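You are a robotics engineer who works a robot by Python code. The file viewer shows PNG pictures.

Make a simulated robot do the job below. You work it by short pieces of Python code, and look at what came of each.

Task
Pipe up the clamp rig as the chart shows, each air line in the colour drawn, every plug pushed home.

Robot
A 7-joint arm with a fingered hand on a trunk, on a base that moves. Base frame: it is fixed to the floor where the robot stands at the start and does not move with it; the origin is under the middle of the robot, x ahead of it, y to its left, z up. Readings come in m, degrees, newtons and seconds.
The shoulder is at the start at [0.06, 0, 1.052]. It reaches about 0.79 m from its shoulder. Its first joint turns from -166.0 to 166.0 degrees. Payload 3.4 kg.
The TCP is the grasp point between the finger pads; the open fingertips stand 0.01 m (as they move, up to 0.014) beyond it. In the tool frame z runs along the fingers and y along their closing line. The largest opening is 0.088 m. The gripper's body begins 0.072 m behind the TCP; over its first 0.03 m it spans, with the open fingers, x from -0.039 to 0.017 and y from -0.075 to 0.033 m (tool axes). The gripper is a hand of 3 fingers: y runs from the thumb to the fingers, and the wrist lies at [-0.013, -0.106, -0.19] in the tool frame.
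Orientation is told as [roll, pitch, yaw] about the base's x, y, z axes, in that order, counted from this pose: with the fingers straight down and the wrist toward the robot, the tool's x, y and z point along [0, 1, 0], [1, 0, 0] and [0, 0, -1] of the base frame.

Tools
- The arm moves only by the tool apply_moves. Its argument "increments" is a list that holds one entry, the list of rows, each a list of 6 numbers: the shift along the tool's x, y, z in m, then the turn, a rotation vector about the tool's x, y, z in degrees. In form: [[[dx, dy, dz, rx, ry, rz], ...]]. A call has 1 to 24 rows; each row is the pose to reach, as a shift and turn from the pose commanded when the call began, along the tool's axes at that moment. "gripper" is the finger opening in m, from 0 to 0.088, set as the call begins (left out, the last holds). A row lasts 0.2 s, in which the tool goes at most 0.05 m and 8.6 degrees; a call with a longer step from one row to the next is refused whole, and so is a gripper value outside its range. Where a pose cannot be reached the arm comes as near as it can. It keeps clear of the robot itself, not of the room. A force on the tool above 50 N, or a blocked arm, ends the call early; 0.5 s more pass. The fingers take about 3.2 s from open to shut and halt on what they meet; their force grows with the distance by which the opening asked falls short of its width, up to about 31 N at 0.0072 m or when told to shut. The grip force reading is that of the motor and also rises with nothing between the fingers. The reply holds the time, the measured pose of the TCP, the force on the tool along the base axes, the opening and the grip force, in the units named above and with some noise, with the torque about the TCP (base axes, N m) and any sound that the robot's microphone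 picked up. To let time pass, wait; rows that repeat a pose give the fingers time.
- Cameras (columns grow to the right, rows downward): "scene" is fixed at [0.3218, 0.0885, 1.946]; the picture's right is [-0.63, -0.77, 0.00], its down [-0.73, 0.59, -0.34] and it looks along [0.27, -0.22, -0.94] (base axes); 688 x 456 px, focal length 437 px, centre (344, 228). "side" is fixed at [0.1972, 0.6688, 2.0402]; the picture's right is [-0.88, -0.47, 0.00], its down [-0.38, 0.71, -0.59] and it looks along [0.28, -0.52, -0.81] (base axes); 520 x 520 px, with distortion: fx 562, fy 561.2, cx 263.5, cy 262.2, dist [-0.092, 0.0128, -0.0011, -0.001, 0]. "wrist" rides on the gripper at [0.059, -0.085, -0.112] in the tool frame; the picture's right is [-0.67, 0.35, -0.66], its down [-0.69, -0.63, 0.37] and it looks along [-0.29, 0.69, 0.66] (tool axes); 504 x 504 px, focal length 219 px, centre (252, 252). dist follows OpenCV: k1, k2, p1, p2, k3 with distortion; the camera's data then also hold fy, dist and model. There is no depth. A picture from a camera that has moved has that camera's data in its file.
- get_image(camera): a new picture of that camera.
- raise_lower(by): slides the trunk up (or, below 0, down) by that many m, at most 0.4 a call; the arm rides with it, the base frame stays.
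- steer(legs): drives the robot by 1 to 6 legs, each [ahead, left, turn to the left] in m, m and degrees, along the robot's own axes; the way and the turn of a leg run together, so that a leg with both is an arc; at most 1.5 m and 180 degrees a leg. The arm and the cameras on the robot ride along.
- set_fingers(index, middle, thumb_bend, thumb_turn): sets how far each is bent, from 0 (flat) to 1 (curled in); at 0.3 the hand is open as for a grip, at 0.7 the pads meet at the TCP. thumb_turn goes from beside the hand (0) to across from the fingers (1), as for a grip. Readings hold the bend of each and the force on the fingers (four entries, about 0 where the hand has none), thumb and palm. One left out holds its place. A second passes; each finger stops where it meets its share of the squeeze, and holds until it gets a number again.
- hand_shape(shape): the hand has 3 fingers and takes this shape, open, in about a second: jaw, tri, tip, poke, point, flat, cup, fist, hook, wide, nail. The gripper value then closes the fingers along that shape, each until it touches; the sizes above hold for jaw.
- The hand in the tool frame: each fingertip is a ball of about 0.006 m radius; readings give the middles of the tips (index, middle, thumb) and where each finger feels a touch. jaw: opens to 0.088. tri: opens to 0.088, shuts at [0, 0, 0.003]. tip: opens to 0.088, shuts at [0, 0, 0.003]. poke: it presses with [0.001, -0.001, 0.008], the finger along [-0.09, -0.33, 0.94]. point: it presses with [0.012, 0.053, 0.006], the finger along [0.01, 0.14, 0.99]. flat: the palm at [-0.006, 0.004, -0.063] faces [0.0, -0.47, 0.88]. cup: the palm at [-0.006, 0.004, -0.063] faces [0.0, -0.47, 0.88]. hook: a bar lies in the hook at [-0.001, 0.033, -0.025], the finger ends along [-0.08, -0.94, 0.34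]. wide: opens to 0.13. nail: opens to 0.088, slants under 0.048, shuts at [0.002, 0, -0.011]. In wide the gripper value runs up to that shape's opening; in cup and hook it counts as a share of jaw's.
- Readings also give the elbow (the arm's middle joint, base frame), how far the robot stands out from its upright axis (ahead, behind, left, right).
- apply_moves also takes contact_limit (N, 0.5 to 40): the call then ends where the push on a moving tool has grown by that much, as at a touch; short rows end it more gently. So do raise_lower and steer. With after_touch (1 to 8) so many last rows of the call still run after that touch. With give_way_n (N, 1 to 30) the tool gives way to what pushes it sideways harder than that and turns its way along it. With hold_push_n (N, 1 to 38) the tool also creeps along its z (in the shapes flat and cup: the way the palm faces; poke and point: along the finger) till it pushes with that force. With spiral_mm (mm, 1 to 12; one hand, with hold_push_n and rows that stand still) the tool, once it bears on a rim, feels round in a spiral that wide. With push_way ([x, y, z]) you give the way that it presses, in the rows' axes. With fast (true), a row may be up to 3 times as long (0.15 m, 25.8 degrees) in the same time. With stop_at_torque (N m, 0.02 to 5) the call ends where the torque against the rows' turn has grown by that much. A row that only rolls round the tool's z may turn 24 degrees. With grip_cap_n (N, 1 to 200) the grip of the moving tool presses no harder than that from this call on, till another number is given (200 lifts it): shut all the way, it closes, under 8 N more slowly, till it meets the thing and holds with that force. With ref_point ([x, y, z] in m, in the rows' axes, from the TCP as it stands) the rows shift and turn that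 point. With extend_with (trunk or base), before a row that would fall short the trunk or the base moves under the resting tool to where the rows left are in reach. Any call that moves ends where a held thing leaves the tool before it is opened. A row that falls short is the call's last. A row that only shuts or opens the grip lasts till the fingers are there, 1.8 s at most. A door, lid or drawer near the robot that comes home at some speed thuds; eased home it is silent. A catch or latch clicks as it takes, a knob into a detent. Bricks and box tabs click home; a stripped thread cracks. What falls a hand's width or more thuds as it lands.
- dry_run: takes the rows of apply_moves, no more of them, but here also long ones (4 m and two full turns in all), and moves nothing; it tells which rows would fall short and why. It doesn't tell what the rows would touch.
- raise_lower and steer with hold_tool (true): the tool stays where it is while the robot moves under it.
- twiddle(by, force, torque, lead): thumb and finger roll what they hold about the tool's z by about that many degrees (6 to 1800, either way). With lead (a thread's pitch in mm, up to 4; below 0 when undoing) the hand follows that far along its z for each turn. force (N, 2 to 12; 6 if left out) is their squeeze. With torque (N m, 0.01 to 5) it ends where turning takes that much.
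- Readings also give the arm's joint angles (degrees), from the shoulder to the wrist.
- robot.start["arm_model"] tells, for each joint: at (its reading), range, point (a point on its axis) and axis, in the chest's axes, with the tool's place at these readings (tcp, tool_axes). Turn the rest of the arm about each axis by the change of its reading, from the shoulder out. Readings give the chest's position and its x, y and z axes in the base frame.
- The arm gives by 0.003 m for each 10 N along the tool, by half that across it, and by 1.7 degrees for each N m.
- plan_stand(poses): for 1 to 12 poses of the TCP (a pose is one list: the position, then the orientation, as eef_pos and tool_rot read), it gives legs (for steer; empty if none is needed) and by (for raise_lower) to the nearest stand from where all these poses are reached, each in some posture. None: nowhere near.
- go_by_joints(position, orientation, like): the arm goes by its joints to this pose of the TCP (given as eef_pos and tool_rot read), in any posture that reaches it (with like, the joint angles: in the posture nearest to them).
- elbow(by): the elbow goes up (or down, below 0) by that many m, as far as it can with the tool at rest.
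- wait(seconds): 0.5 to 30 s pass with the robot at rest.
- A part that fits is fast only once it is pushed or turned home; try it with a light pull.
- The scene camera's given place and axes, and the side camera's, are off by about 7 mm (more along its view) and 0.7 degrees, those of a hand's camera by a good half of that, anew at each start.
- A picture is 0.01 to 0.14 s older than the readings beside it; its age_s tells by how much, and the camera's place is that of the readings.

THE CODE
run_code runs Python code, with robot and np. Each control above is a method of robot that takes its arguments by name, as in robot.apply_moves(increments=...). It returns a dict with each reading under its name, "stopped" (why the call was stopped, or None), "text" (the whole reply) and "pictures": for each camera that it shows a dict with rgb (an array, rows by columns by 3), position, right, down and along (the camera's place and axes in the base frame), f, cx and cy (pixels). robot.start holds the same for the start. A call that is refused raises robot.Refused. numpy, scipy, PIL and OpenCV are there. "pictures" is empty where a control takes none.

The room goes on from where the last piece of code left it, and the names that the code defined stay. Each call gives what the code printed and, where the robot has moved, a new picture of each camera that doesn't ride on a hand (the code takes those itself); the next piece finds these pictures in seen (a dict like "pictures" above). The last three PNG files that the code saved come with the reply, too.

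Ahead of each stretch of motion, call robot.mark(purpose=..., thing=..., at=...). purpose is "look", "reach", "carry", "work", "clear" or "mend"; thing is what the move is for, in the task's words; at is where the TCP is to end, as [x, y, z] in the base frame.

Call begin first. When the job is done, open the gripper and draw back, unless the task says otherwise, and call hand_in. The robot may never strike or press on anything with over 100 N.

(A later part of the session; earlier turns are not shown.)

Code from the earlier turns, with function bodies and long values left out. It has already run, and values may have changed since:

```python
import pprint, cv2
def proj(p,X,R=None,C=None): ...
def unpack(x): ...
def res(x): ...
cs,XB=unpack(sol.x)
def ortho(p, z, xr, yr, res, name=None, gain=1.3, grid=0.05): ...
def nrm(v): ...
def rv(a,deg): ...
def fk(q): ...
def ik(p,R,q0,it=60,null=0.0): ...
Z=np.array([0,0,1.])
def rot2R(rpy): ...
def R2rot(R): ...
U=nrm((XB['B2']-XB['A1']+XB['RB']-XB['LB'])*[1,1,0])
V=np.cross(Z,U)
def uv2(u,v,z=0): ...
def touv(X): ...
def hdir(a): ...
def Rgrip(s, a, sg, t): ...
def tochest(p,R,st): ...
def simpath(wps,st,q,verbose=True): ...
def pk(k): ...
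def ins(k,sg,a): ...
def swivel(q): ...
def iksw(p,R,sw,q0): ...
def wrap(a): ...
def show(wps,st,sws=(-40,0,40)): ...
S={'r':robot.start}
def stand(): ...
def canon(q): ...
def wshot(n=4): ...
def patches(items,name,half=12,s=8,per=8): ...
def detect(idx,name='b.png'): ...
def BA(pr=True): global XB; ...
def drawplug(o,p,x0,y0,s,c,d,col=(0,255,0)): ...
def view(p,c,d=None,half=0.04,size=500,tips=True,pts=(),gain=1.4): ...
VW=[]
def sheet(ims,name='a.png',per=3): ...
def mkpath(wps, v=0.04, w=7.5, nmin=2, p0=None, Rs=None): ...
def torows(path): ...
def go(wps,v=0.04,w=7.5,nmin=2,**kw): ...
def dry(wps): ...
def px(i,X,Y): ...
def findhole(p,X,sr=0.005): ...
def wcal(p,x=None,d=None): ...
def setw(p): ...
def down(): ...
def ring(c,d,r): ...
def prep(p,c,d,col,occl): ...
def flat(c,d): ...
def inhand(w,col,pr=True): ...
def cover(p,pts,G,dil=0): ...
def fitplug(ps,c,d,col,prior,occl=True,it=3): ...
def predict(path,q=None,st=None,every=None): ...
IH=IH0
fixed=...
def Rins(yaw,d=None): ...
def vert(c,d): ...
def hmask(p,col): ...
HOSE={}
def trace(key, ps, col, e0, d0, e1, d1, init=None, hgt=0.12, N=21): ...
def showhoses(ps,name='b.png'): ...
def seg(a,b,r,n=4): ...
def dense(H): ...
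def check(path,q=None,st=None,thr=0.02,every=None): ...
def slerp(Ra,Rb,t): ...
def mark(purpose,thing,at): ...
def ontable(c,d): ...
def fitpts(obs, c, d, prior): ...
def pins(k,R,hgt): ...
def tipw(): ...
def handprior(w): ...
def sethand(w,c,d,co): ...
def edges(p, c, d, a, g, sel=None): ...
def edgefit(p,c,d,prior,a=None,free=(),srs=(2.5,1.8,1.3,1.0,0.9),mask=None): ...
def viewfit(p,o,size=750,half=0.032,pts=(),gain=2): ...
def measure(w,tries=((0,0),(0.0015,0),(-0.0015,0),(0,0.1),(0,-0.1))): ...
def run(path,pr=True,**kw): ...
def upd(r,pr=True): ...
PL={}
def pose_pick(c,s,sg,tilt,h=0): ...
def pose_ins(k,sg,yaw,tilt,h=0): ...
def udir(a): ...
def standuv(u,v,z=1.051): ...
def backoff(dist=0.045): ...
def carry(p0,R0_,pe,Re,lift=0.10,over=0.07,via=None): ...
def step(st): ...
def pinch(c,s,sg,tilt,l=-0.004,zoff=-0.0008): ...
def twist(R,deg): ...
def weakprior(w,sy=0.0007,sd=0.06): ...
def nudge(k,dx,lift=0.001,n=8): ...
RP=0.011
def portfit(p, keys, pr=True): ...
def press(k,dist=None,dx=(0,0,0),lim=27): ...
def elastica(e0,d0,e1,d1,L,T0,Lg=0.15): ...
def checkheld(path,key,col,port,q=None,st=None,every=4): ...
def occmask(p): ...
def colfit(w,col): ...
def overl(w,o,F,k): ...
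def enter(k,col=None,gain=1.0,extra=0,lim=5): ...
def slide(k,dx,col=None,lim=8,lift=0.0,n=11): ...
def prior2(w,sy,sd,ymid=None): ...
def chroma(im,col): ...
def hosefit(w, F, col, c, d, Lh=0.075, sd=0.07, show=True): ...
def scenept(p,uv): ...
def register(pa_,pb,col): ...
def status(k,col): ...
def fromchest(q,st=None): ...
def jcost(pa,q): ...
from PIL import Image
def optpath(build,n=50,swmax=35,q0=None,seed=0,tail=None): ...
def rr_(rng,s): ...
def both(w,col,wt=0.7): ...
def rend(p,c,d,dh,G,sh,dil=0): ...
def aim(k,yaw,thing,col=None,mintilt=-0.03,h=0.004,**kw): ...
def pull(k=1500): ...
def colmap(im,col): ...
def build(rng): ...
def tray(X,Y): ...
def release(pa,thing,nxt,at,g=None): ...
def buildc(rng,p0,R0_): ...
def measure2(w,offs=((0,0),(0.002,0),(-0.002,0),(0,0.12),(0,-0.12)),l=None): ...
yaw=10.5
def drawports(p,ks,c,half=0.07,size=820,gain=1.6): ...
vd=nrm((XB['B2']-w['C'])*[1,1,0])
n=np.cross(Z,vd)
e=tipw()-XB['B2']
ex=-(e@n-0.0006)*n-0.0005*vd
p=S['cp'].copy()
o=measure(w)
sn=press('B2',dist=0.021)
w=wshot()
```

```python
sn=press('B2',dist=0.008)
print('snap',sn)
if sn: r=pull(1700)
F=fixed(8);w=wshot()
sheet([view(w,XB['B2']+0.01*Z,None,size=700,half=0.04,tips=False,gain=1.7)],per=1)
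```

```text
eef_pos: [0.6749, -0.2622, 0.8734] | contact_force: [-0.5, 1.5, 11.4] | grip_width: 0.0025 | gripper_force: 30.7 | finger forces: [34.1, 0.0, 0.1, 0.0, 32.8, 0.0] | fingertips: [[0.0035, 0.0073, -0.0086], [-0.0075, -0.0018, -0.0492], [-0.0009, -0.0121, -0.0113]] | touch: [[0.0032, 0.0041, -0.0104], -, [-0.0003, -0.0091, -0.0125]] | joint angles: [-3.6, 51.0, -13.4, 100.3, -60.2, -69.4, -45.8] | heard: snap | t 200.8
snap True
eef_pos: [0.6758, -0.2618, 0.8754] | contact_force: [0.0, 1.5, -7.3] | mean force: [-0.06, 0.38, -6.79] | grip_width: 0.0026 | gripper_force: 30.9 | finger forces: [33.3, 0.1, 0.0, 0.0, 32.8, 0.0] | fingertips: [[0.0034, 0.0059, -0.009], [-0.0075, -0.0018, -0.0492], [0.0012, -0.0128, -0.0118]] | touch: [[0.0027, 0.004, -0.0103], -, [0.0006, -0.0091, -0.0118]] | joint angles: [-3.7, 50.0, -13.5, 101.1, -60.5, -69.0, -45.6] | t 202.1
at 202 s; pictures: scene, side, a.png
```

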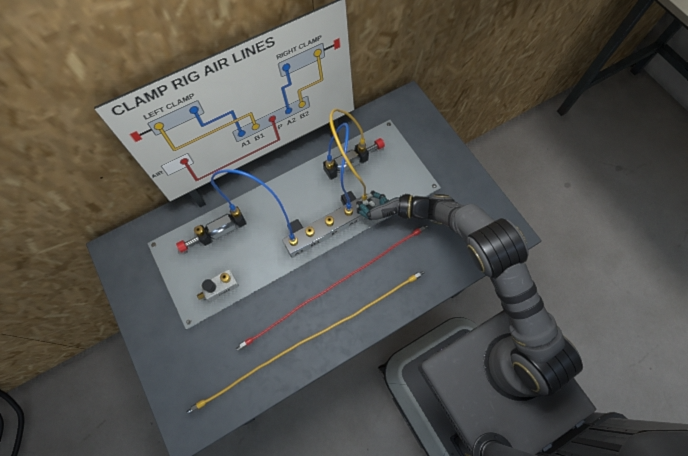

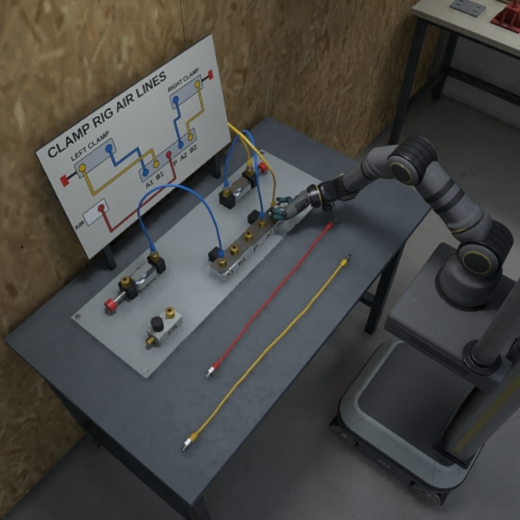

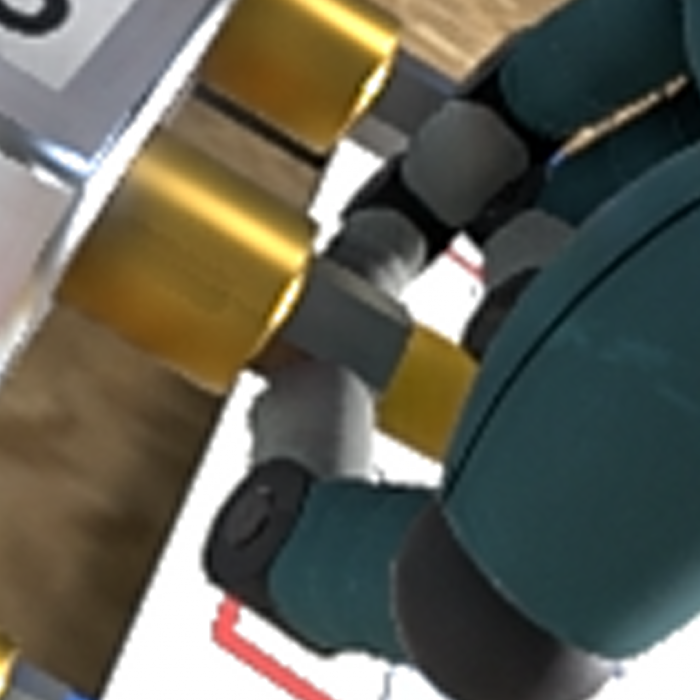

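```python
trace('Y1',F,'y',XB['B2']+0.014*Z,-Z,XB['RB']+0.014*Z,-Z,hgt=0.2);trace('B2',F,'b',XB['A2']+0.014*Z,-Z,XB['RA']+0.014*Z,-Z,init=HOSE['B2'][1:-1]);showhoses(F)
print(np.array([touv(x) for x in HOSE['Y1']])[::3]);print(np.array([touv(x) for x in HOSE['B1']])[::2])
for k,col in (('Y2R','yf'),('Y2L','yf'),('RL','r'),('RR','r')):
    c,s=PL[k];c2,s2,co=fitplug(F,c,s,col,ontable,occl=False);print(k,touv(c),touv(c2),np.degrees(np.arctan2(s@V,s@U)),np.degrees(np.arctan2(s2@V,s2@U)));PL[k]=(c2,nrm(s2*[1,1,0]))
c,s=PL['Y2R'];pg,Rp=pose_pick(c,s,-1,18)
ST=standuv(-0.14,-0.57)
def holdsim(p,R,q,st0,st1,n=10):
    for t in np.linspace(0,1,n+1)[1:]:
        st=list(np.array(st0)+(np.array(st1)-st0)*t);q,e=ik(*tochest(p,R,st),q)
        if round(t*n)%3==1: print('  base',np.round(q),'%.3f'%e)
    return q
for g in (0.3,0.5,0.7):
    print('g',g)
    pm,Rm=uv2(0.13,-0.09,0.915),slerp(S['cR'],Rp,g)
    pa=mkpath([(backoff(),S['cR']),(pm,Rm)]);q=check(pa)
    q=holdsim(pm,Rm,q,stand(),ST)
    pb=mkpath([(pg+0.10*Z,Rp),(pg+0.035*Z,Rp)],p0=pm,Rs=Rm);q=check(pb+[(pg,Rp)],q=q,st=ST,every=3)
```

```text
Y1 cost 70 top 1.137
B2 cost 26 top 1.115
[[ 0.1099  0.0004  0.8621]
 [ 0.1033  0.0026  0.9614]
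 [ 0.0827 -0.0009  1.0474]
 [ 0.0603  0.0363  1.1213]
 [ 0.0806  0.1163  1.1289]
 [ 0.129   0.1565  1.0695]
 [ 0.1727  0.1568  0.993 ]
 [ 0.192   0.1497  0.9075]]
[[-0.1101  0.0002  0.862 ]
 [-0.1087  0.0019  0.9279]
 [-0.1053  0.0101  0.9781]
 [-0.1041  0.0246  1.0269]
 [-0.1107  0.0477  1.0717]
 [-0.1312  0.0814  1.1031]
 [-0.1635  0.1196  1.1069]
 [-0.1941  0.1487  1.0796]
 [-0.2108  0.1619  1.0339]
 [-0.2125  0.1602  0.9832]
 [-0.2083  0.1526  0.9329]
 [-0.2074  0.1497  0.8671]]
Y2R [ 0.1279 -0.2374  0.807 ] [ 0.1253 -0.2375  0.8072] -0.07926842527815474 0.9048555665880375
Y2L [-0.5014 -0.2377  0.807 ] [-0.5045 -0.2379  0.8073] 178.39270310417712 177.99480788343774
RL [-0.3372 -0.1633  0.807 ] [-0.339  -0.1634  0.807 ] -178.43103221978325 -178.69928046446074
RR [ 0.2113 -0.1336  0.807 ] [ 0.2096 -0.1324  0.8071] 2.9412324083039314 2.385164947161786
g 0.3
 row 6 [ -8.  21. -11. 138. -34. -56. -44.] elbow z 1.28 sw 4
 err 0.000 margin 9 maxdq 9 | pB2/thumb 5@0; pB2/index 8@0; hoseY1/thumb 8@0; pA2/index 14@0; hoseY1/index 14@0; hoseY1/middle 19@0
  base [ -4.  21. -14. 138. -42. -59. -41.] 0.000
  base [  8.  25. -22. 133. -62. -67. -33.] 0.000
  base [ 19.  34. -28. 120. -74. -77. -26.] 0.000
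  base [ 30.  45. -31. 102. -80. -87. -18.] 0.000
 row 2 [ 26.  37. -34. 114. -77. -77. -12.] elbow z 1.24 sw 20
 row 5 [ 21.  27. -38. 126. -75. -62.  -1.] elbow z 1.27 sw 16
 row 8 [ 16.  19. -41. 134. -73. -44.  12.] elbow z 1.29 sw 12
 row 11 [ 14.  22. -40. 136. -67. -34.  20.] elbow z 1.28 sw 14
 row 13 [ 16.  34. -37. 135. -55. -41.  12.] elbow z 1.25 sw 21
 err 0.000 margin 11 maxdq 9 | table/index -5@13; table/thumb -5@13; table/middle 18@13
g 0.5
 row 9 [-14.  16.  -7. 138.  -8. -39. -42.] elbow z 1.29 sw 2
 err 0.000 margin 9 maxdq 8 | pB2/thumb 5@0; pB2/index 8@0; hoseY1/thumb 8@0; pA2/index 14@0; hoseY1/index 14@0; hoseY1/middle 19@0
  base [ -9.  15.  -9. 139. -18. -41. -37.] 0.000
  base [  5.  16. -16. 137. -45. -47. -24.] 0.000
  base [ 17.  23. -23. 128. -65. -56. -14.] 0.000
  base [ 28.  34. -27. 112. -76. -66.  -5.] 0.000
 row 2 [ 25.  26. -30. 122. -75. -56.   2.] elbow z 1.27 sw 13
 row 5 [ 21.  17. -33. 132. -75. -40.  14.] elbow z 1.29 sw 9
 row 8 [ 21.  20. -33. 136. -67. -31.  18.] elbow z 1.29 sw 11
 row 10 [ 22.  32. -32. 135. -55. -38.   9.] elbow z 1.26 sw 17
 err 0.000 margin 11 maxdq 9 | table/index -5@10; table/thumb -5@10; table/middle 18@10
g 0.7
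 row 12 [-24.  14. -11. 132.  29. -24. -55.] elbow z 1.30 sw 3
 err 0.000 margin 13 maxdq 11 | pB2/thumb 4@0; pB2/index 8@0; hoseY1/thumb 8@0; pA2/index 13@0; hoseY1/index 14@0; hoseY1/middle 18@0
  base [-17.  12. -10. 134.  16. -23. -47.] 0.000
  base [  4.  11.  -9. 136. -24. -25. -21.] 0.000
  base [ 20.  16. -12. 129. -57. -32.  -1.] 0.000
  base [ 31.  25. -16. 116. -76. -41.  12.] 0.000
 row 2 [ 30.  16. -19. 128. -78. -32.  20.] elbow z 1.29 sw 5
 row 5 [ 32.  18. -22. 136. -67. -28.  16.] elbow z 1.29 sw 7
 row 7 [ 32.  29. -22. 135. -54. -34.   4.] elbow z 1.26 sw 11
 err 0.000 margin 11 maxdq 10 | table/index -5@7; table/thumb -5@7; table/middle 18@7
at 202 s; pictures: b.png
```

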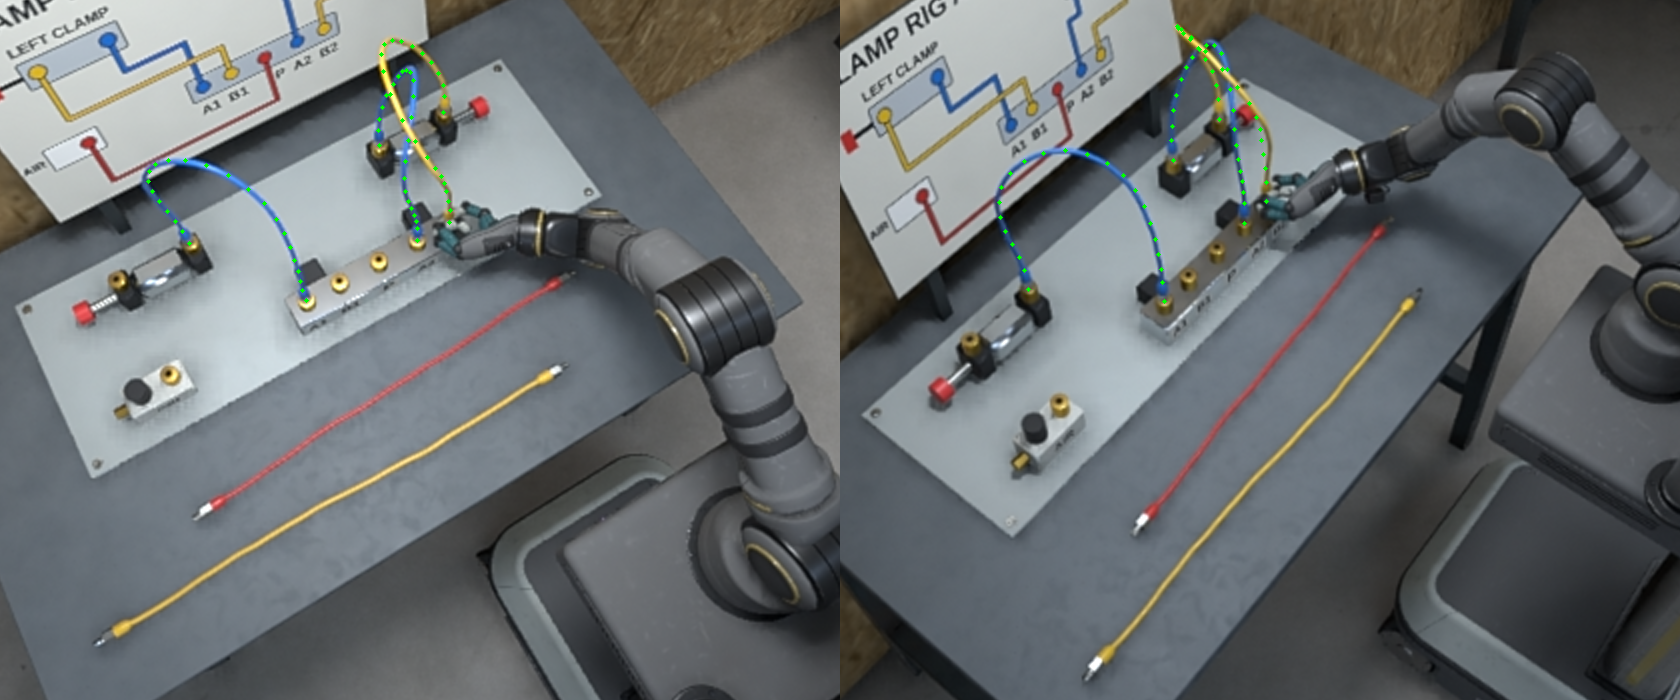

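```python
for u in (-0.14,-0.17):
  ST=standuv(u,-0.572);print('stand',u)
  L=[('Y2R',pose_pick(*PL['Y2R'],-1,18)),('B1',pose_ins('B1',-1,25,15,-0.008)),('Y2L',pose_pick(uv2(-0.52,-0.24,0.807),-udir(25),1,20)),('LB5',pose_ins('LB',1,5,18,-0.008)),('LB15',pose_ins('LB',1,15,18,-0.008)),('LB-5',pose_ins('LB',1,-5,18,-0.008)),('RL',pose_pick(*PL['RL'],1,20)),('AIR',pose_ins('AIR',1,0,18,-0.008)),('AIR20',pose_ins('AIR',1,20,18,-0.008)),('RR',pose_pick(*PL['RR'],-1,18)),('P',pose_ins('P',-1,5,15,-0.008))]
  for n,(p,R) in L:
    best_=None
    for q0 in ([0,30,0,110,-40,-40,0],[0,30,0,110,40,-40,0],[0,30,0,110,0,-40,80],[0,30,0,110,0,-40,-80]):
        q,e=iksw(*tochest(p,R,ST),0,np.array(q0,float))
        if best_ is None or e<best_[1]-1e-4: best_=(q,e)
    print(n,end='');check([(p,R)],q=canon(best_[0]),st=ST,thr=0.025)
```

```text
stand -0.14
Y2R row 0 [ 53.  27.   0. 134. -49. -27.  -7.] elbow z 1.27 sw -0
 err 0.000 margin 13 maxdq 0 | table/index -5@0; table/thumb -5@0; table/middle 18@0
B1 row 0 [ 11.  47.   0. 121.   2. -66.  80.] elbow z 1.21 sw -0
 err 0.000 margin 26 maxdq 0 | pB1/middle 2@0; pB1/thumb 3@0; pP/middle 3@0; pB1/index 5@0; pA1/thumb 9@0; pP/index 11@0; hoseB1/thumb 14@0; manif/middle 15@0; pP/palm 22@0; manif/thumb 24@0; manif/index 25@0
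Y2L row 0 [-52.  36.  -0. 120.   5. -18.  28.] elbow z 1.24 sw -0
 err 0.000 margin 27 maxdq 0 | table/thumb -5@0; table/index -4@0; table/middle 10@0
LB5 row 0 [ -6.  65.   0.  66. -61. -42. -36.] elbow z 1.13 sw 0
 err 0.000 margin 53 maxdq 0 | pLB/thumb 4@0; pLB/index 4@0; pLB/middle 18@0; lcl/thumb 21@0; lcl/index 23@0
LB15 row 0 [ -3.  71.   0.  55. -78. -50. -24.] elbow z 1.11 sw 0
 err 0.000 margin 47 maxdq 0 | pLB/thumb 4@0; pLB/index 4@0; hoseB1/wrist 13@0; pLB/middle 19@0; hoseB1/forearm 19@0; lcl/thumb 21@0; lcl/index 23@0
LB-5 row 0 [ -9.  62.   0.  72. -42. -36. -49.] elbow z 1.14 sw 0
 err 0.000 margin 56 maxdq 0 | pLB/thumb 4@0; pLB/index 4@0; pLB/middle 18@0; lcl/thumb 21@0; lcl/index 23@0
RL row 0 [-26.  29.  -0. 135.   0. -26.  31.] elbow z 1.26 sw -0
 err 0.000 margin 12 maxdq 0 | table/thumb -5@0; table/index -4@0; table/middle 10@0
AIR row 0 [-10.  42.   0. 115. -33. -56. -66.] elbow z 1.22 sw -0
 err 0.000 margin 32 maxdq 0 | knob/index -7@0; pAIR/thumb 4@0; pAIR/index 5@0; knob/middle 13@0; pAIR/middle 18@0; air/index 23@0; air/thumb 23@0
AIR20 row 0 [ -2.  47.   0. 105. -66. -62. -52.] elbow z 1.20 sw -0
 err 0.000 margin 42 maxdq 0 | knob/index -1@0; pAIR/thumb 3@0; pAIR/index 4@0; pAIR/middle 19@0; knob/middle 20@0; air/index 23@0; air/thumb 23@0
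RR row 0 [ 49.  44.   0. 101. -85. -18.  34.] elbow z 1.22 sw -0
 err 0.000 margin 46 maxdq 0 | table/index -5@0; table/thumb -5@0; table/middle 18@0
P row 0 [  9.  48.   0. 117.  26. -64.  74.] elbow z 1.20 sw -0
 err 0.000 margin 30 maxdq 0 | pP/middle 3@0; pP/thumb 4@0; pP/index 6@0; pB1/thumb 8@0; hoseB2/index 11@0; pA2/index 13@0; manif/middle 18@0; pA2/middle 20@0; manif/thumb 24@0; manif/index 25@0
stand -0.17
Y2R row 0 [ 57.  30.   0. 129. -59. -26.  -0.] elbow z 1.26 sw 0
 err 0.000 margin 18 maxdq 0 | table/index -5@0; table/thumb -5@0; table/middle 18@0
B1 row 0 [ 17.  47.   0. 119.  -4. -65.  82.] elbow z 1.20 sw 0
 err 0.000 margin 28 maxdq 0 | pB1/middle 2@0; pB1/thumb 3@0; pP/middle 3@0; pB1/index 5@0; pA1/thumb 9@0; pP/index 11@0; hoseB1/thumb 14@0; manif/middle 15@0; pP/palm 22@0; manif/thumb 24@0; manif/index 25@0
Y2L row 0 [-48.  34.  -0. 126.  -2. -21.  32.] elbow z 1.25 sw -0
 err 0.000 margin 21 maxdq 0 | table/thumb -5@0; table/index -4@0; table/middle 10@0
LB5 row 0 [ -3.  65.   0.  67. -64. -44. -35.] elbow z 1.13 sw 0
 err 0.000 margin 53 maxdq 0 | pLB/thumb 4@0; pLB/index 4@0; pLB/middle 18@0; lcl/thumb 21@0; lcl/index 23@0
LB15 row 0 [  0.  70.   0.  56. -80. -52. -24.] elbow z 1.11 sw 0
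 err 0.000 margin 48 maxdq 0 | pLB/thumb 4@0; pLB/index 4@0; hoseB1/wrist 13@0; pLB/middle 19@0; hoseB1/forearm 19@0; lcl/thumb 21@0; lcl/index 23@0
LB-5 row 0 [ -6.  61.   0.  73. -46. -38. -47.] elbow z 1.15 sw 0
 err 0.000 margin 57 maxdq 0 | pLB/thumb 4@0; pLB/index 4@0; pLB/middle 18@0; lcl/thumb 21@0; lcl/index 23@0
RL row 0 [-20.  28.  -0. 138.  -8. -28.  34.] elbow z 1.26 sw -0
 err 0.000 margin 9 maxdq 0 | table/thumb -5@0; table/index -4@0; table/middle 10@0
AIR row 0 [ -5.  42.   0. 116. -38. -58. -65.] elbow z 1.22 sw -0
 err 0.000 margin 31 maxdq 0 | knob/index -7@0; pAIR/thumb 4@0; pAIR/index 5@0; knob/middle 13@0; pAIR/middle 18@0; air/index 23@0; air/thumb 23@0
AIR20 row 0 [  3.  47.   0. 105. -71. -64. -51.] elbow z 1.20 sw -0
 err 0.000 margin 42 maxdq 0 | knob/index -1@0; pAIR/thumb 3@0; pAIR/index 4@0; pAIR/middle 19@0; knob/middle 20@0; air/index 23@0; air/thumb 23@0
RR row 0 [ 52.  47.   0.  94. -97. -20.  44.] elbow z 1.20 sw -0
 err 0.000 margin 53 maxdq 0 | table/index -5@0; table/thumb -5@0; table/middle 18@0
P row 0 [ 14.  48.   0. 115.  21. -63.  75.] elbow z 1.20 sw -0
 err 0.000 margin 32 maxdq 0 | pP/middle 3@0; pP/thumb 4@0; pP/index 6@0; pB1/thumb 8@0; hoseB2/index 11@0; pA2/index 13@0; manif/middle 18@0; pA2/middle 20@0; manif/thumb 24@0; manif/index 25@0
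at 202 s; pictures: none, as the robot has not moved
```

```python
ST=standuv(-0.14,-0.572)
c,s=PL['Y2R'];pg,Rp=pose_pick(c,s,-1,18)
pm,Rm=uv2(0.128,-0.09,0.912),slerp(S['cR'],Rp,0.45)
pa=mkpath([(backoff(),S['cR']),(pm,Rm)]);check(pa)
release(pa,'yellow air line plug at manifold port B2','second yellow air line, right plug',pg)
s0=stand();dv=rv(Z,-s0[2])@np.array([ST[0]-s0[0],ST[1]-s0[1],0])
r=upd(robot.steer(legs=[[float(dv[0]),float(dv[1]),0.0]],hold_tool=True));print(r['text'])
print(S['cp']-S['p'],np.abs(S['cR']-S['R']).max(),touv(np.array(stand()[:3])))
```

```text
row 8 [-12.  17.  -7. 138. -15. -44. -42.] elbow z 1.29 sw 2
 err 0.000 margin 9 maxdq 8 | pB2/thumb 5@0; pB2/index 8@0; hoseY1/thumb 8@0; pA2/index 14@0; hoseY1/index 14@0; hoseY1/middle 19@0
eef_pos: [0.6717, -0.2608, 0.8761] | contact_force: [0.8, 0.7, -1.6] | grip_width: 0.032 | gripper_force: 0.1 | finger forces: [0.0, 0.0, 0.0, 0.1, 0.1, 0.0] | fingertips: [[0.0013, 0.0217, -0.0108], [-0.007, -0.0043, -0.0432], [0.0009, -0.0234, -0.0124]] | joint angles: [-3.8, 49.7, -13.5, 101.9, -60.3, -69.2, -46.0] | t 203.3
eef_pos: [0.57, -0.269, 0.9142] | contact_force: [1.2, -0.6, -0.1] | grip_width: 0.0288 | gripper_force: 0.1 | finger forces: [0.1, 0.0, 0.0, 0.0, 0.1, 0.0] | fingertips: [[0.0011, 0.0196, -0.0114], [-0.0065, -0.0031, -0.0397], [0.0018, -0.0209, -0.0124]] | joint angles: [-12.4, 16.7, -7.5, 138.5, -15.1, -43.5, -41.9] | t 205.6
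eef_pos: [0.569, -0.273, 0.9134] | contact_force: [0.6, 0.0, -0.4] | grip_width: 0.0288 | gripper_force: 0.1 | finger forces: [0.0, 0.1, 0.0, 0.1, 0.0, 0.0] | fingertips: [[0.0011, 0.0196, -0.0114], [-0.0065, -0.0031, -0.0397], [0.0018, -0.0209, -0.0124]] | joint angles: [28.0, 36.1, -27.9, 110.4, -76.9, -70.9, -8.6] | t 212.7
clock: 212.7
eef_pos: [0.569, -0.273, 0.9134]
tool_rot: [-47.7, -13.5, 45.8]
contact_force: [0.6, 0.0, -0.4]
torque: [0.04, 0.01, 0.04]
grip_width: 0.0288
gripper_force: 0.1
shape: nail
bend: [0.68, 0.93, 0.49, 1.0]
finger forces: [0.0, 0.1, 0.0, 0.1, 0.0, 0.0]
fingertips: [[0.0011, 0.0196, -0.0114], [-0.0065, -0.0031, -0.0397], [0.0018, -0.0209, -0.0124]]
joint angles: [28.0, 36.1, -27.9, 110.4, -76.9, -70.9, -8.6]
elbow: [0.3305, -0.0634, 1.2413]
trunk travel left (down, up): [-0.523, 0.067]
robot x, y, heading: [0.1422, 0.0706, -9.3]
stands out: [0.497, 0.27, 0.281, 0.36]
chest position: [0.139, 0.0689, 1.0497]
chest axes: [[0.9869, -0.1612, 0.0002], [0.1612, 0.9869, 0.0001], [-0.0002, -0.0001, 1.0]]
[ 0.0018  0.0055 -0.0014] 0.0010121448121516163 [-0.1317 -0.5718 -9.3   ]
at 213 s; pictures: scene, side
```

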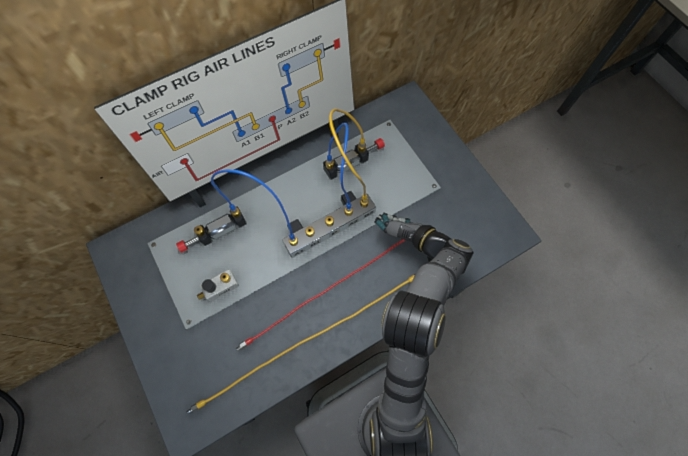

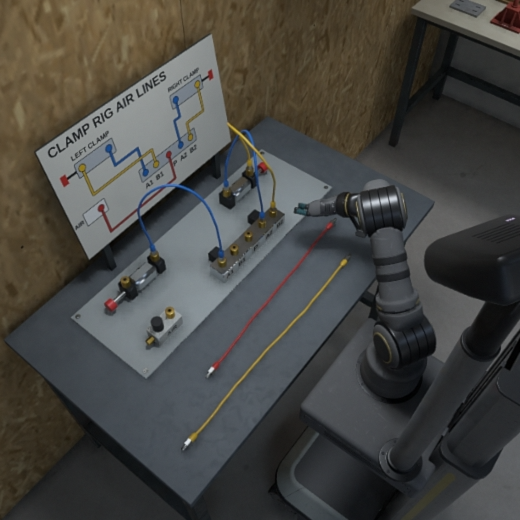

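```python
S['cp']=S['p'].copy()
pa=mkpath([(pg+0.09*Z,Rp),(pg+0.035*Z,Rp)]);check(pa)
run(pa);print('cmd-meas',S['cp']-S['p'])
w=wshot();F=fixed()
c,s=PL['Y2R']
c1,d1,co=fitplug([w],c,s,'y',flat);print(c1-c,d1-s,co)
sheet([view(w,c1,d1,size=550),view(w,c1,None,size=550,tips=False),Image.fromarray(w['rgb']).resize((550,550))])
```

```text
row 10 [ 19.  22. -34. 138. -62. -32.  15.] elbow z 1.28 sw 12
 err 0.000 margin 9 maxdq 5 | 
eef_pos: [0.4278, -0.2429, 0.8341] | contact_force: [-0.1, -0.9, 0.0] | grip_width: 0.0288 | gripper_force: 0.0 | finger forces: [0.0, 0.1, 0.0, 0.0, 0.0, 0.1] | fingertips: [[0.0011, 0.0196, -0.0114], [-0.0065, -0.0031, -0.0397], [0.0018, -0.0209, -0.0124]] | joint angles: [19.6, 21.6, -32.9, 137.1, -63.2, -31.1, 15.8] | t 215.9
cmd-meas [-0.0009  0.0003 -0.0016]
[ 0.     -0.0004 -0.0002] [-0.0015  0.0002  0.0007] 26.92570777156098
at 216 s; pictures: scene, side, a.png
```

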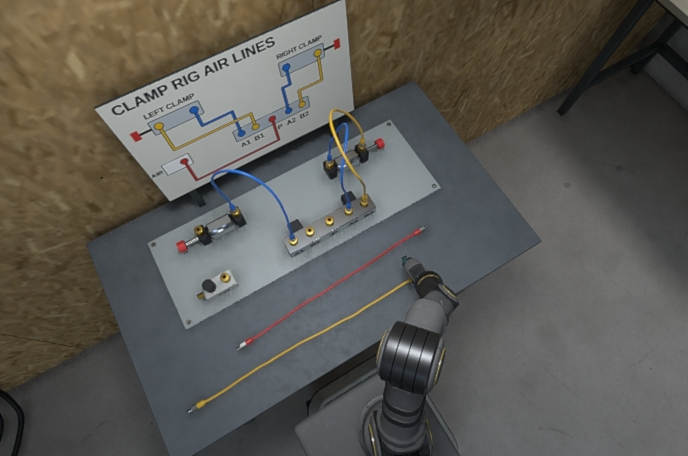

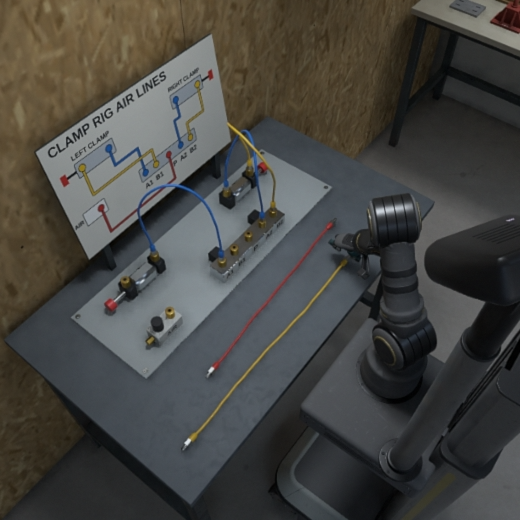

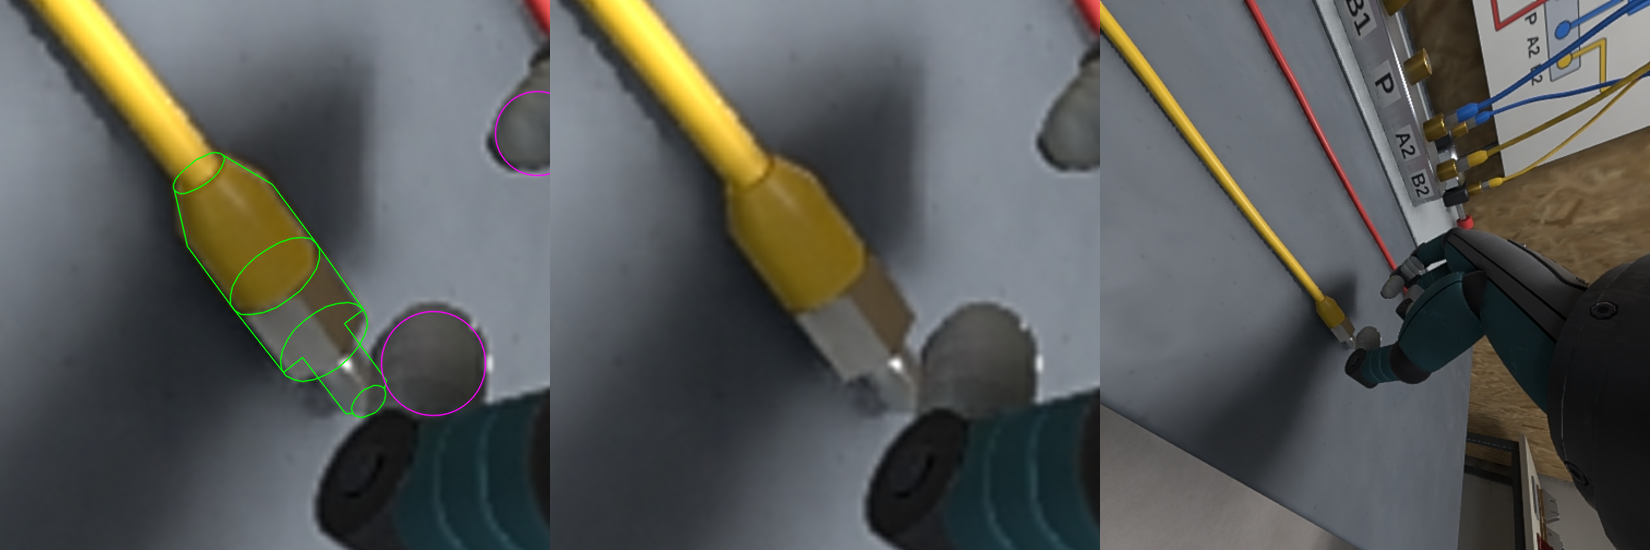

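```python
S['cp']=(S['cp']+S['p'])/2
r=pinch(c1,d1,-1,21,l=-0.0065)
w=wshot();o,c,d=both(w,'y');print('cmd-meas',S['cp']-S['p'])
sheet([viewfit(w,o,size=550,gain=1.4),view(w,c,d,size=550),view(w,c,None,size=550,tips=False)])
def build(rng):
    yaw=rng.uniform(14,22);Ri=Rins(yaw);p_=pins('B1',Ri,0.018);p0=S['cp'];R0_=S['cR']
    A,a=rr_(rng,4);B,b=rr_(rng,4)
    wps=[(p0+0.05*Z,slerp(R0_,Ri,0.08)),(uv2(0.08,-0.17,0.93),A@slerp(R0_,Ri,0.5)),(uv2(-0.02,-0.05,0.97),B@slerp(R0_,Ri,0.9)),(p_+0.03*Z,Ri),(p_,Ri)]
    return [(p0+0.001*Z,R0_),(p0+0.005*Z,R0_)]+mkpath(wps,v=0.035,w=6.8,p0=p0+0.005*Z,Rs=R0_),(round(yaw,1),a,b)
out=optpath(build,20)
pa=out[0][1];check(pa+[(pa[-1][0]-0.04*Z,pa[-1][1])],every=3,thr=0.03)
for p,R in pa[::2]: print(touv(p),np.round([(R@IH['d'])@U,(R@IH['d'])@V,(R@IH['d'])[2]],2),'%.3f'%np.linalg.norm((p-PL['Y2L'][0])[:2]))
```

```text
eef_pos: [0.4268, -0.2389, 0.7991] | contact_force: [0.2, -0.5, -0.1] | grip_width: 0.0288 | gripper_force: 0.0 | finger forces: [0.1, 0.0, 0.0, 0.0, 0.0, 0.0] | fingertips: [[0.0011, 0.0196, -0.0114], [-0.0065, -0.0031, -0.0397], [0.0018, -0.0209, -0.0124]] | joint angles: [16.9, 30.8, -32.8, 138.1, -45.6, -37.7, 1.6] | t 217.2
eef_pos: [0.4266, -0.2389, 0.7995] | contact_force: [-0.3, -0.2, 0.5] | mean force: [0.13, -0.21, 0.4] | grip_width: 0.01 | gripper_force: 10.1 | finger forces: [7.0, 0.0, 0.0, 0.1, 7.3, 0.0] | fingertips: [[0.0029, 0.0085, -0.0111], [-0.0074, -0.0023, -0.0464], [0.0026, -0.0128, -0.0119]] | touch: [[0.0017, 0.0056, -0.0114], -, [0.0023, -0.0086, -0.0113]] | joint angles: [16.9, 30.7, -32.9, 138.1, -45.7, -37.6, 1.6] | t 219.0
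tips z [0.8088 0.8097]
in hand c [-0.0044 -0.0021 -0.0075] d [-0.9342 -0.0214  0.3561] tilt 20.9 pinch at -0.0081 axis off [0.0004 0.0003 0.0012] cost 28.0 | world d [-0.1707 -0.9853  0.0041] tip [ 0.4196 -0.2676  0.8082]
fits ['8.2:0.68', '7.8:0.66', '7.3:0.60', '8.2:0.68', '8.3:0.68', '7.3:0.61']
in hand c [-0.0031 -0.0014 -0.0074] d [-0.9178  0.0184  0.3967] tilt 23.4 pinch at -0.0070 axis off [0.0006 0.0006 0.0013] cost 8.3 | world d [-0.1312 -0.9906 -0.0397] tip [ 0.4215 -0.2667  0.8064]
in hand c [-0.0035 -0.0016 -0.0074] d [-0.923   0.0065  0.3846] tilt 22.6 pinch at -0.0073 axis off [0.0005 0.0005 0.0012] cost 0.0 | world d [-0.1431 -0.9893 -0.0266] tip [ 0.4209 -0.267   0.807 ]
cmd-meas [ 0.0008 -0.0011 -0.0025]
2963 n22 (21.4, array([-3.,  2., -9.]), array([ 2., -2.,  0.])) [  0.  32.  -7. 126.  13. -50.  75.] sw 4 mm 65 dq 10
3074 n22 (19.8, array([-3., -5., -2.]), array([ 0., -9., -1.])) [  3.  32.  -3. 126.  17. -50.  72.] sw 2 mm 63 dq 10
3121 n21 (19.8, array([-3., -2., -1.]), array([ 2.,  4., -1.])) [ -0.  32.  -7. 126.  16. -50.  73.] sw 4 mm 65 dq 10
3277 n21 (19.5, array([ 1., -4., -1.]), array([-1.,  2.,  1.])) [  1.  32.  -6. 126.  17. -50.  73.] sw 3 mm 65 dq 11
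 row 2 [ 18.  27. -33. 139. -50. -36.   6.] elbow z 1.27 sw 14
 row 5 [ 22.  14. -30. 140. -60. -31.  30.] elbow z 1.30 sw 7
 row 8 [ 21.   7. -28. 142. -55. -28.  45.] elbow z 1.30 sw 3
 row 11 [ 18.   5. -24. 142. -44. -28.  58.] elbow z 1.31 sw 2
 row 14 [ 14.   7. -19. 142. -29. -33.  68.] elbow z 1.30 sw 2
 row 17 [  8.  14. -13. 138.  -9. -41.  75.] elbow z 1.29 sw 3
 row 20 [  0.  30.  -7. 126.  13. -48.  75.] elbow z 1.26 sw 4
 row 22 [  1.  41.  -6. 123.  13. -55.  77.] elbow z 1.22 sw 5
 err 0.000 margin 5 maxdq 10 | table/index -5@0; table/thumb -4@0; pB1/thumb 6@22; pB1/middle 7@22; pB1/index 8@22; pP/middle 10@22; pA1/thumb 11@22; hoseB1/thumb 12@22; pP/index 17@22; table/middle 18@0; manif/middle 24@22; manif/thumb 28@22; manif/index 28@22; pP/palm 30@22
[ 0.1248 -0.236   0.798 ] [ 1.    0.02 -0.03] 0.629
[ 0.1245 -0.2355  0.8131] [ 1.   -0.   -0.06] 0.629
[ 0.118  -0.2259  0.8508] [ 0.98 -0.11 -0.19] 0.623
[ 0.1072 -0.2101  0.879 ] [ 0.92 -0.22 -0.34] 0.612
[ 0.0943 -0.1914  0.9016] [ 0.82 -0.3  -0.48] 0.601
[ 0.0769 -0.1681  0.9213] [ 0.7  -0.33 -0.63] 0.586
[ 0.0547 -0.1401  0.9378] [ 0.56 -0.31 -0.77] 0.568
[ 0.0282 -0.1078  0.9507] [ 0.4  -0.23 -0.89] 0.548
[-0.0017 -0.0715  0.96  ] [ 0.23 -0.13 -0.97] 0.530
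[-0.0377 -0.0249  0.9588] [ 0.06 -0.03 -1.  ] 0.513
[-0.0608  0.0078  0.9236] [ 0. -0. -1.] 0.507
at 219 s; pictures: scene, side, a.png
```

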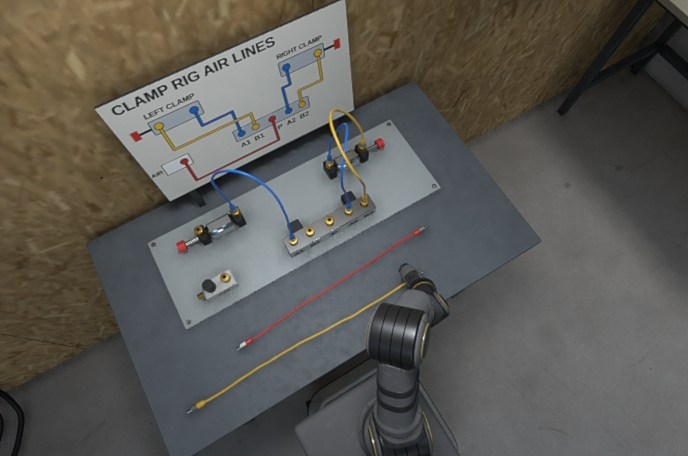

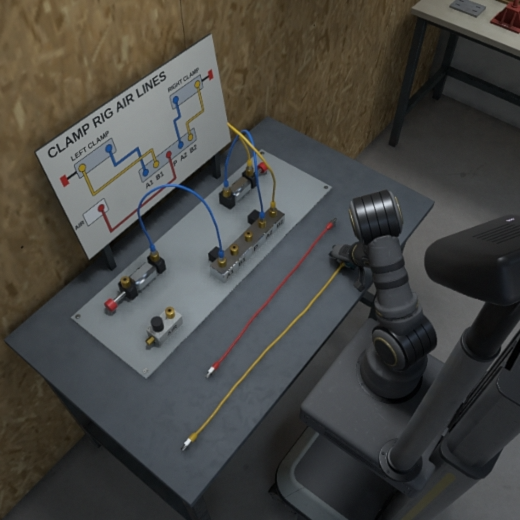

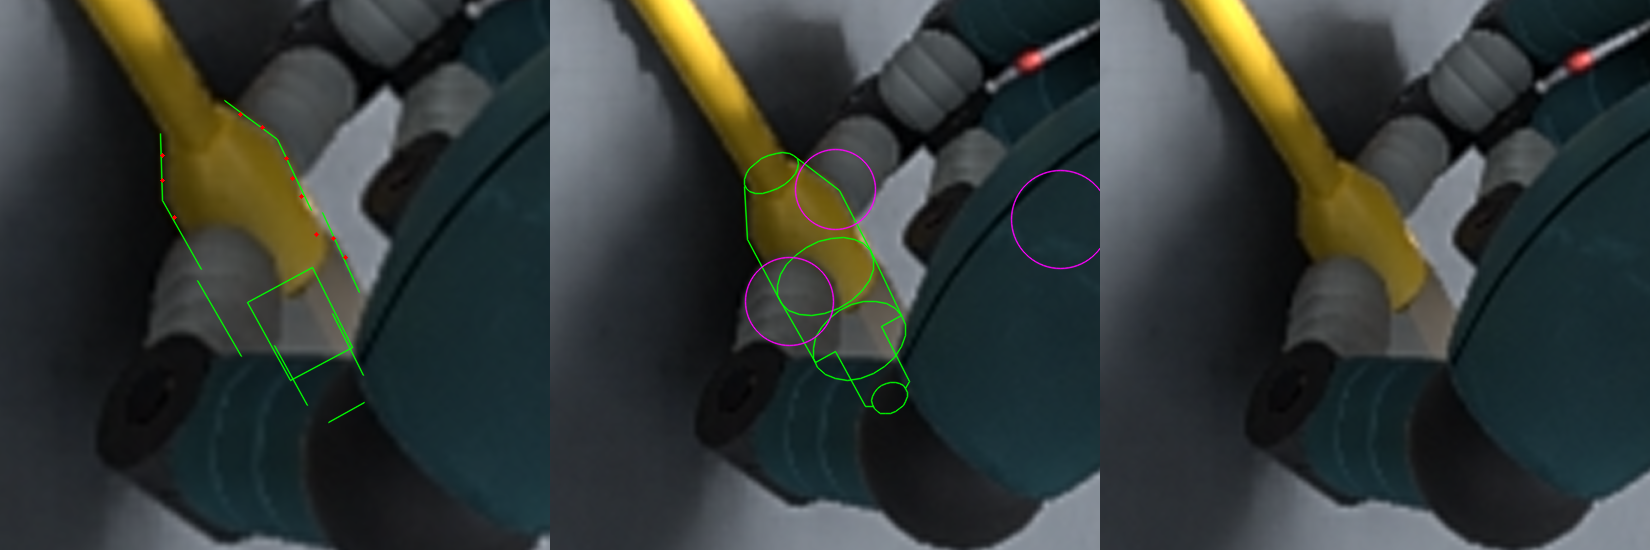

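```python
S['cp']=np.array([0.4268,-0.2391,0.7992])
p=S['cp'].copy()
run([(p-0.0005*Z,S['cR']),(p-0.0025*Z,S['cR']),(p-0.0042*Z,S['cR']),(p-0.0042*Z,S['cR'])],gripper=0.0,grip_cap_n=3)
r=run([(S['cp'],S['cR'])],gripper=0.0,grip_cap_n=10)
print('tips z',((S['R']@np.array(r['fingertips']).T).T+S['p'])[[0,2],2])
w=wshot();o,c,d=both(w,'y');print('cmd-meas',S['cp']-S['p'])
sheet([viewfit(w,o,size=550,gain=1.6),view(w,c,d,size=550,gain=1.6),view(w,c,None,size=550,tips=False,gain=1.6)])
```

```text
eef_pos: [0.4267, -0.239, 0.7966] | contact_force: [-0.9, -0.9, 8.1] | grip_width: 0.0107 | gripper_force: 2.6 | finger forces: [9.0, 0.0, 0.1, 0.0, 5.1, 0.0] | fingertips: [[0.0029, 0.0085, -0.0111], [-0.0074, -0.0023, -0.0464], [0.0017, -0.0136, -0.0121]] | touch: [[0.0043, 0.0059, -0.0082], -, [0.0023, -0.009, -0.0111]] | joint angles: [17.0, 31.3, -32.8, 138.0, -45.3, -38.2, 1.3] | t 220.2
eef_pos: [0.427, -0.239, 0.7964] | contact_force: [0.4, -1.0, 7.7] | mean force: [-0.24, -0.85, 7.38] | grip_width: 0.0102 | gripper_force: 10.0 | finger forces: [13.7, 0.0, 0.1, 0.1, 9.7, 0.0] | fingertips: [[0.0029, 0.0085, -0.0111], [-0.007, -0.0018, -0.0478], [0.0019, -0.013, -0.0109]] | touch: [[0.0027, 0.0051, -0.0079], -, [0.0023, -0.0087, -0.0103]] | joint angles: [17.0, 31.3, -32.7, 137.9, -45.3, -38.2, 1.4] | t 221.0
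tips z [0.8057 0.8059]
in hand c [-0.0044 -0.0019 -0.0092] d [-0.923  -0.      0.3847] tilt 22.6 pinch at -0.0070 axis off [-0.0004  0.0003 -0.0009] cost 56.1 | world d [-0.1477 -0.9887 -0.0249] tip [ 0.4208 -0.2672  0.8059]
fits ['7.2:0.67', '6.2:0.66', '6.7:0.65', '6.8:0.65', '6.2:0.66', '6.8:0.65']
in hand c [-0.0054 -0.0019 -0.0086] d [-0.9237  0.0201  0.3827] tilt 22.5 pinch at -0.0082 axis off [-0.0003  0.0002 -0.0007] cost 7.2 | world d [-0.1279 -0.9915 -0.0228] tip [ 0.4213 -0.2684  0.8057]
in hand c [-0.0051 -0.0019 -0.0088] d [-0.9235  0.014   0.3833] tilt 22.5 pinch at -0.0078 axis off [-0.0003  0.0002 -0.0008] cost 0.0 | world d [-0.1338 -0.9907 -0.0234] tip [ 0.4211 -0.268   0.8058]
cmd-meas [-0.0002 -0.0001 -0.0014]
at 221 s; pictures: scene, side, a.png
```

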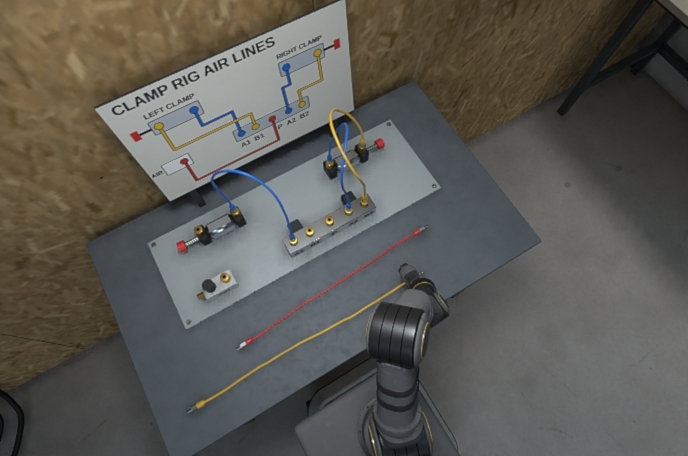

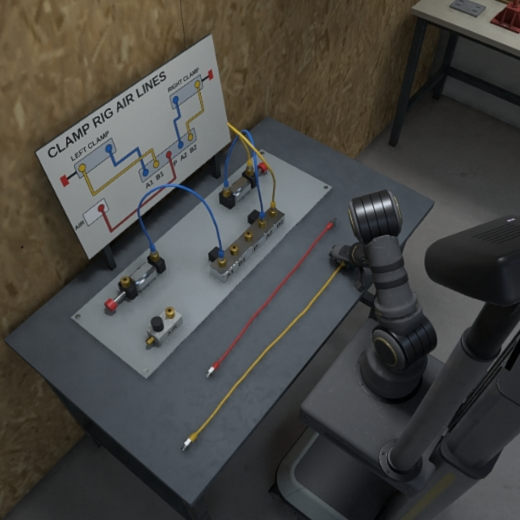

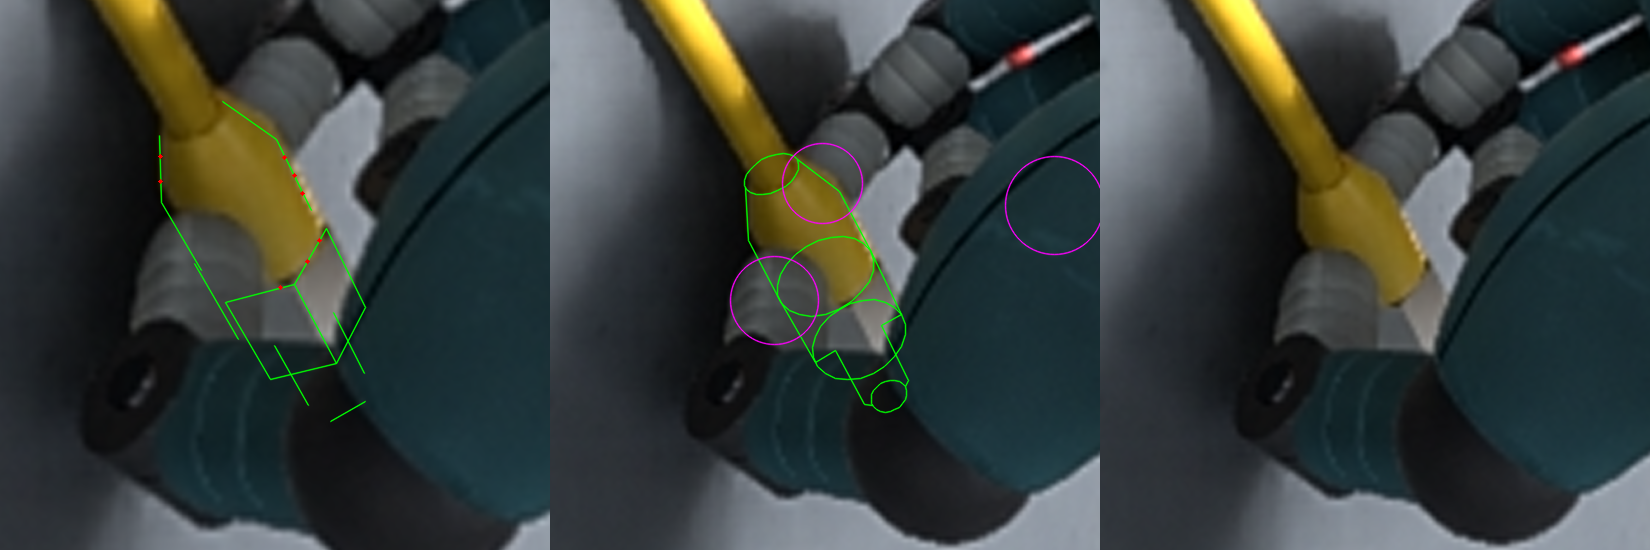

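```python
IH['d']=nrm(np.array([-0.94,0.0,0.34]));IH['c']=np.array([-0.004,-0.002,-0.0098])
def build(rng):
    yaw=rng.uniform(18,23);Ri=Rins(yaw);p_=pins('B1',Ri,0.018);p0=S['cp'];R0_=S['cR']
    A,a=rr_(rng,3);B,b=rr_(rng,3)
    wps=[(p0+0.05*Z+0.005*V,slerp(R0_,Ri,0.08)),(uv2(0.085,-0.15,0.925),A@slerp(R0_,Ri,0.5)),(uv2(-0.02,-0.04,0.96),B@slerp(R0_,Ri,0.9)),(p_+0.03*Z,Ri),(p_,Ri)]
    return [(p0+0.001*Z,R0_),(p0+0.005*Z,R0_)]+mkpath(wps,v=0.035,w=6.8,p0=p0+0.005*Z,Rs=R0_),(round(yaw,1),a,b)
out=optpath(build,10)
pa=out[0][1];yaw=out[0][2][0];check(pa,thr=0.02)
mark('carry','second yellow air line plug to manifold port B1',pa[-1][0])
run(pa,gripper=0.0,grip_cap_n=200)
w,o,F=status('B1','y');overl(w,o,F,'B1');print('cmd-meas',S['cp']-S['p']);CM=[S['cp']-S['p']]
```

```text
3089 n22 (21.6, array([-2., -4., -2.]), array([ 0., -7., -1.])) [  6.  34.  -2. 125.  12. -54.  74.] sw 1 mm 61 dq 10
3114 n21 (21.6, array([-2., -2., -1.]), array([ 1.,  3., -0.])) [  3.  34.  -5. 125.  12. -54.  76.] sw 3 mm 61 dq 10
3217 n21 (21.4, array([ 1., -3., -1.]), array([-0.,  2.,  1.])) [  4.  34.  -4. 125.  12. -54.  76.] sw 2 mm 61 dq 10
3248 n21 (20.3, array([ 2., -4., -2.]), array([-1., -4.,  5.])) [  4.  34.  -2. 125.  14. -54.  74.] sw 1 mm 61 dq 14
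 row 21 [  6.  34.  -2. 125.  12. -54.  74.] elbow z 1.25 sw 1
 err 0.000 margin 8 maxdq 10 | table/index -7@0; table/thumb -6@0; hoseB1/thumb 11@21; table/middle 16@0
eef_pos: [0.7039, -0.097, 0.9123] | contact_force: [0.1, 0.9, -0.2] | grip_width: 0.0066 | gripper_force: 30.8 | finger forces: [27.6, 0.0, 0.1, 0.0, 27.9, 0.0] | fingertips: [[0.003, 0.0083, -0.0104], [-0.0075, -0.0022, -0.0489], [0.0016, -0.0119, -0.0122]] | touch: [[0.0007, 0.005, -0.0093], -, [0.0018, -0.0085, -0.0116]] | joint angles: [5.3, 34.9, -2.2, 124.7, 11.7, -54.0, 74.6] | t 226.7
in hand c [-0.0044 -0.002  -0.0105] d [-0.9514 -0.0374  0.3055] tilt 17.8 pinch at -0.0066 axis off [-0.0004  0.0001 -0.0012] cost 64.1 | world d [-0.0446  0.0251 -0.9987] tip [ 0.6912 -0.0968  0.8838]
fits ['9.0:0.63', '9.7:0.65', '9.0:0.63', '8.2:0.63', '8.9:0.63', '8.8:0.62']
in hand c [-0.0038 -0.0017 -0.0098] d [-0.9346 -0.0017  0.3556] tilt 20.8 pinch at -0.0062 axis off [-0.0003  0.0001 -0.0008] cost 9.7 | world d [ 0.0146  0.0013 -0.9999] tip [ 0.6936 -0.0975  0.8841]
in hand c [-0.004  -0.0018 -0.01  ] d [-0.9401 -0.0124  0.3407] tilt 19.9 pinch at -0.0063 axis off [-0.0003  0.0001 -0.0009] cost 0.0 | world d [-0.0032  0.0084 -1.    ] tip [ 0.6929 -0.0973  0.884 ]
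tip error [ 0.0018 -0.      0.016 ]
cmd-meas [-0.002  -0.      0.0021]
at 227 s; pictures: scene, side, a.png
```

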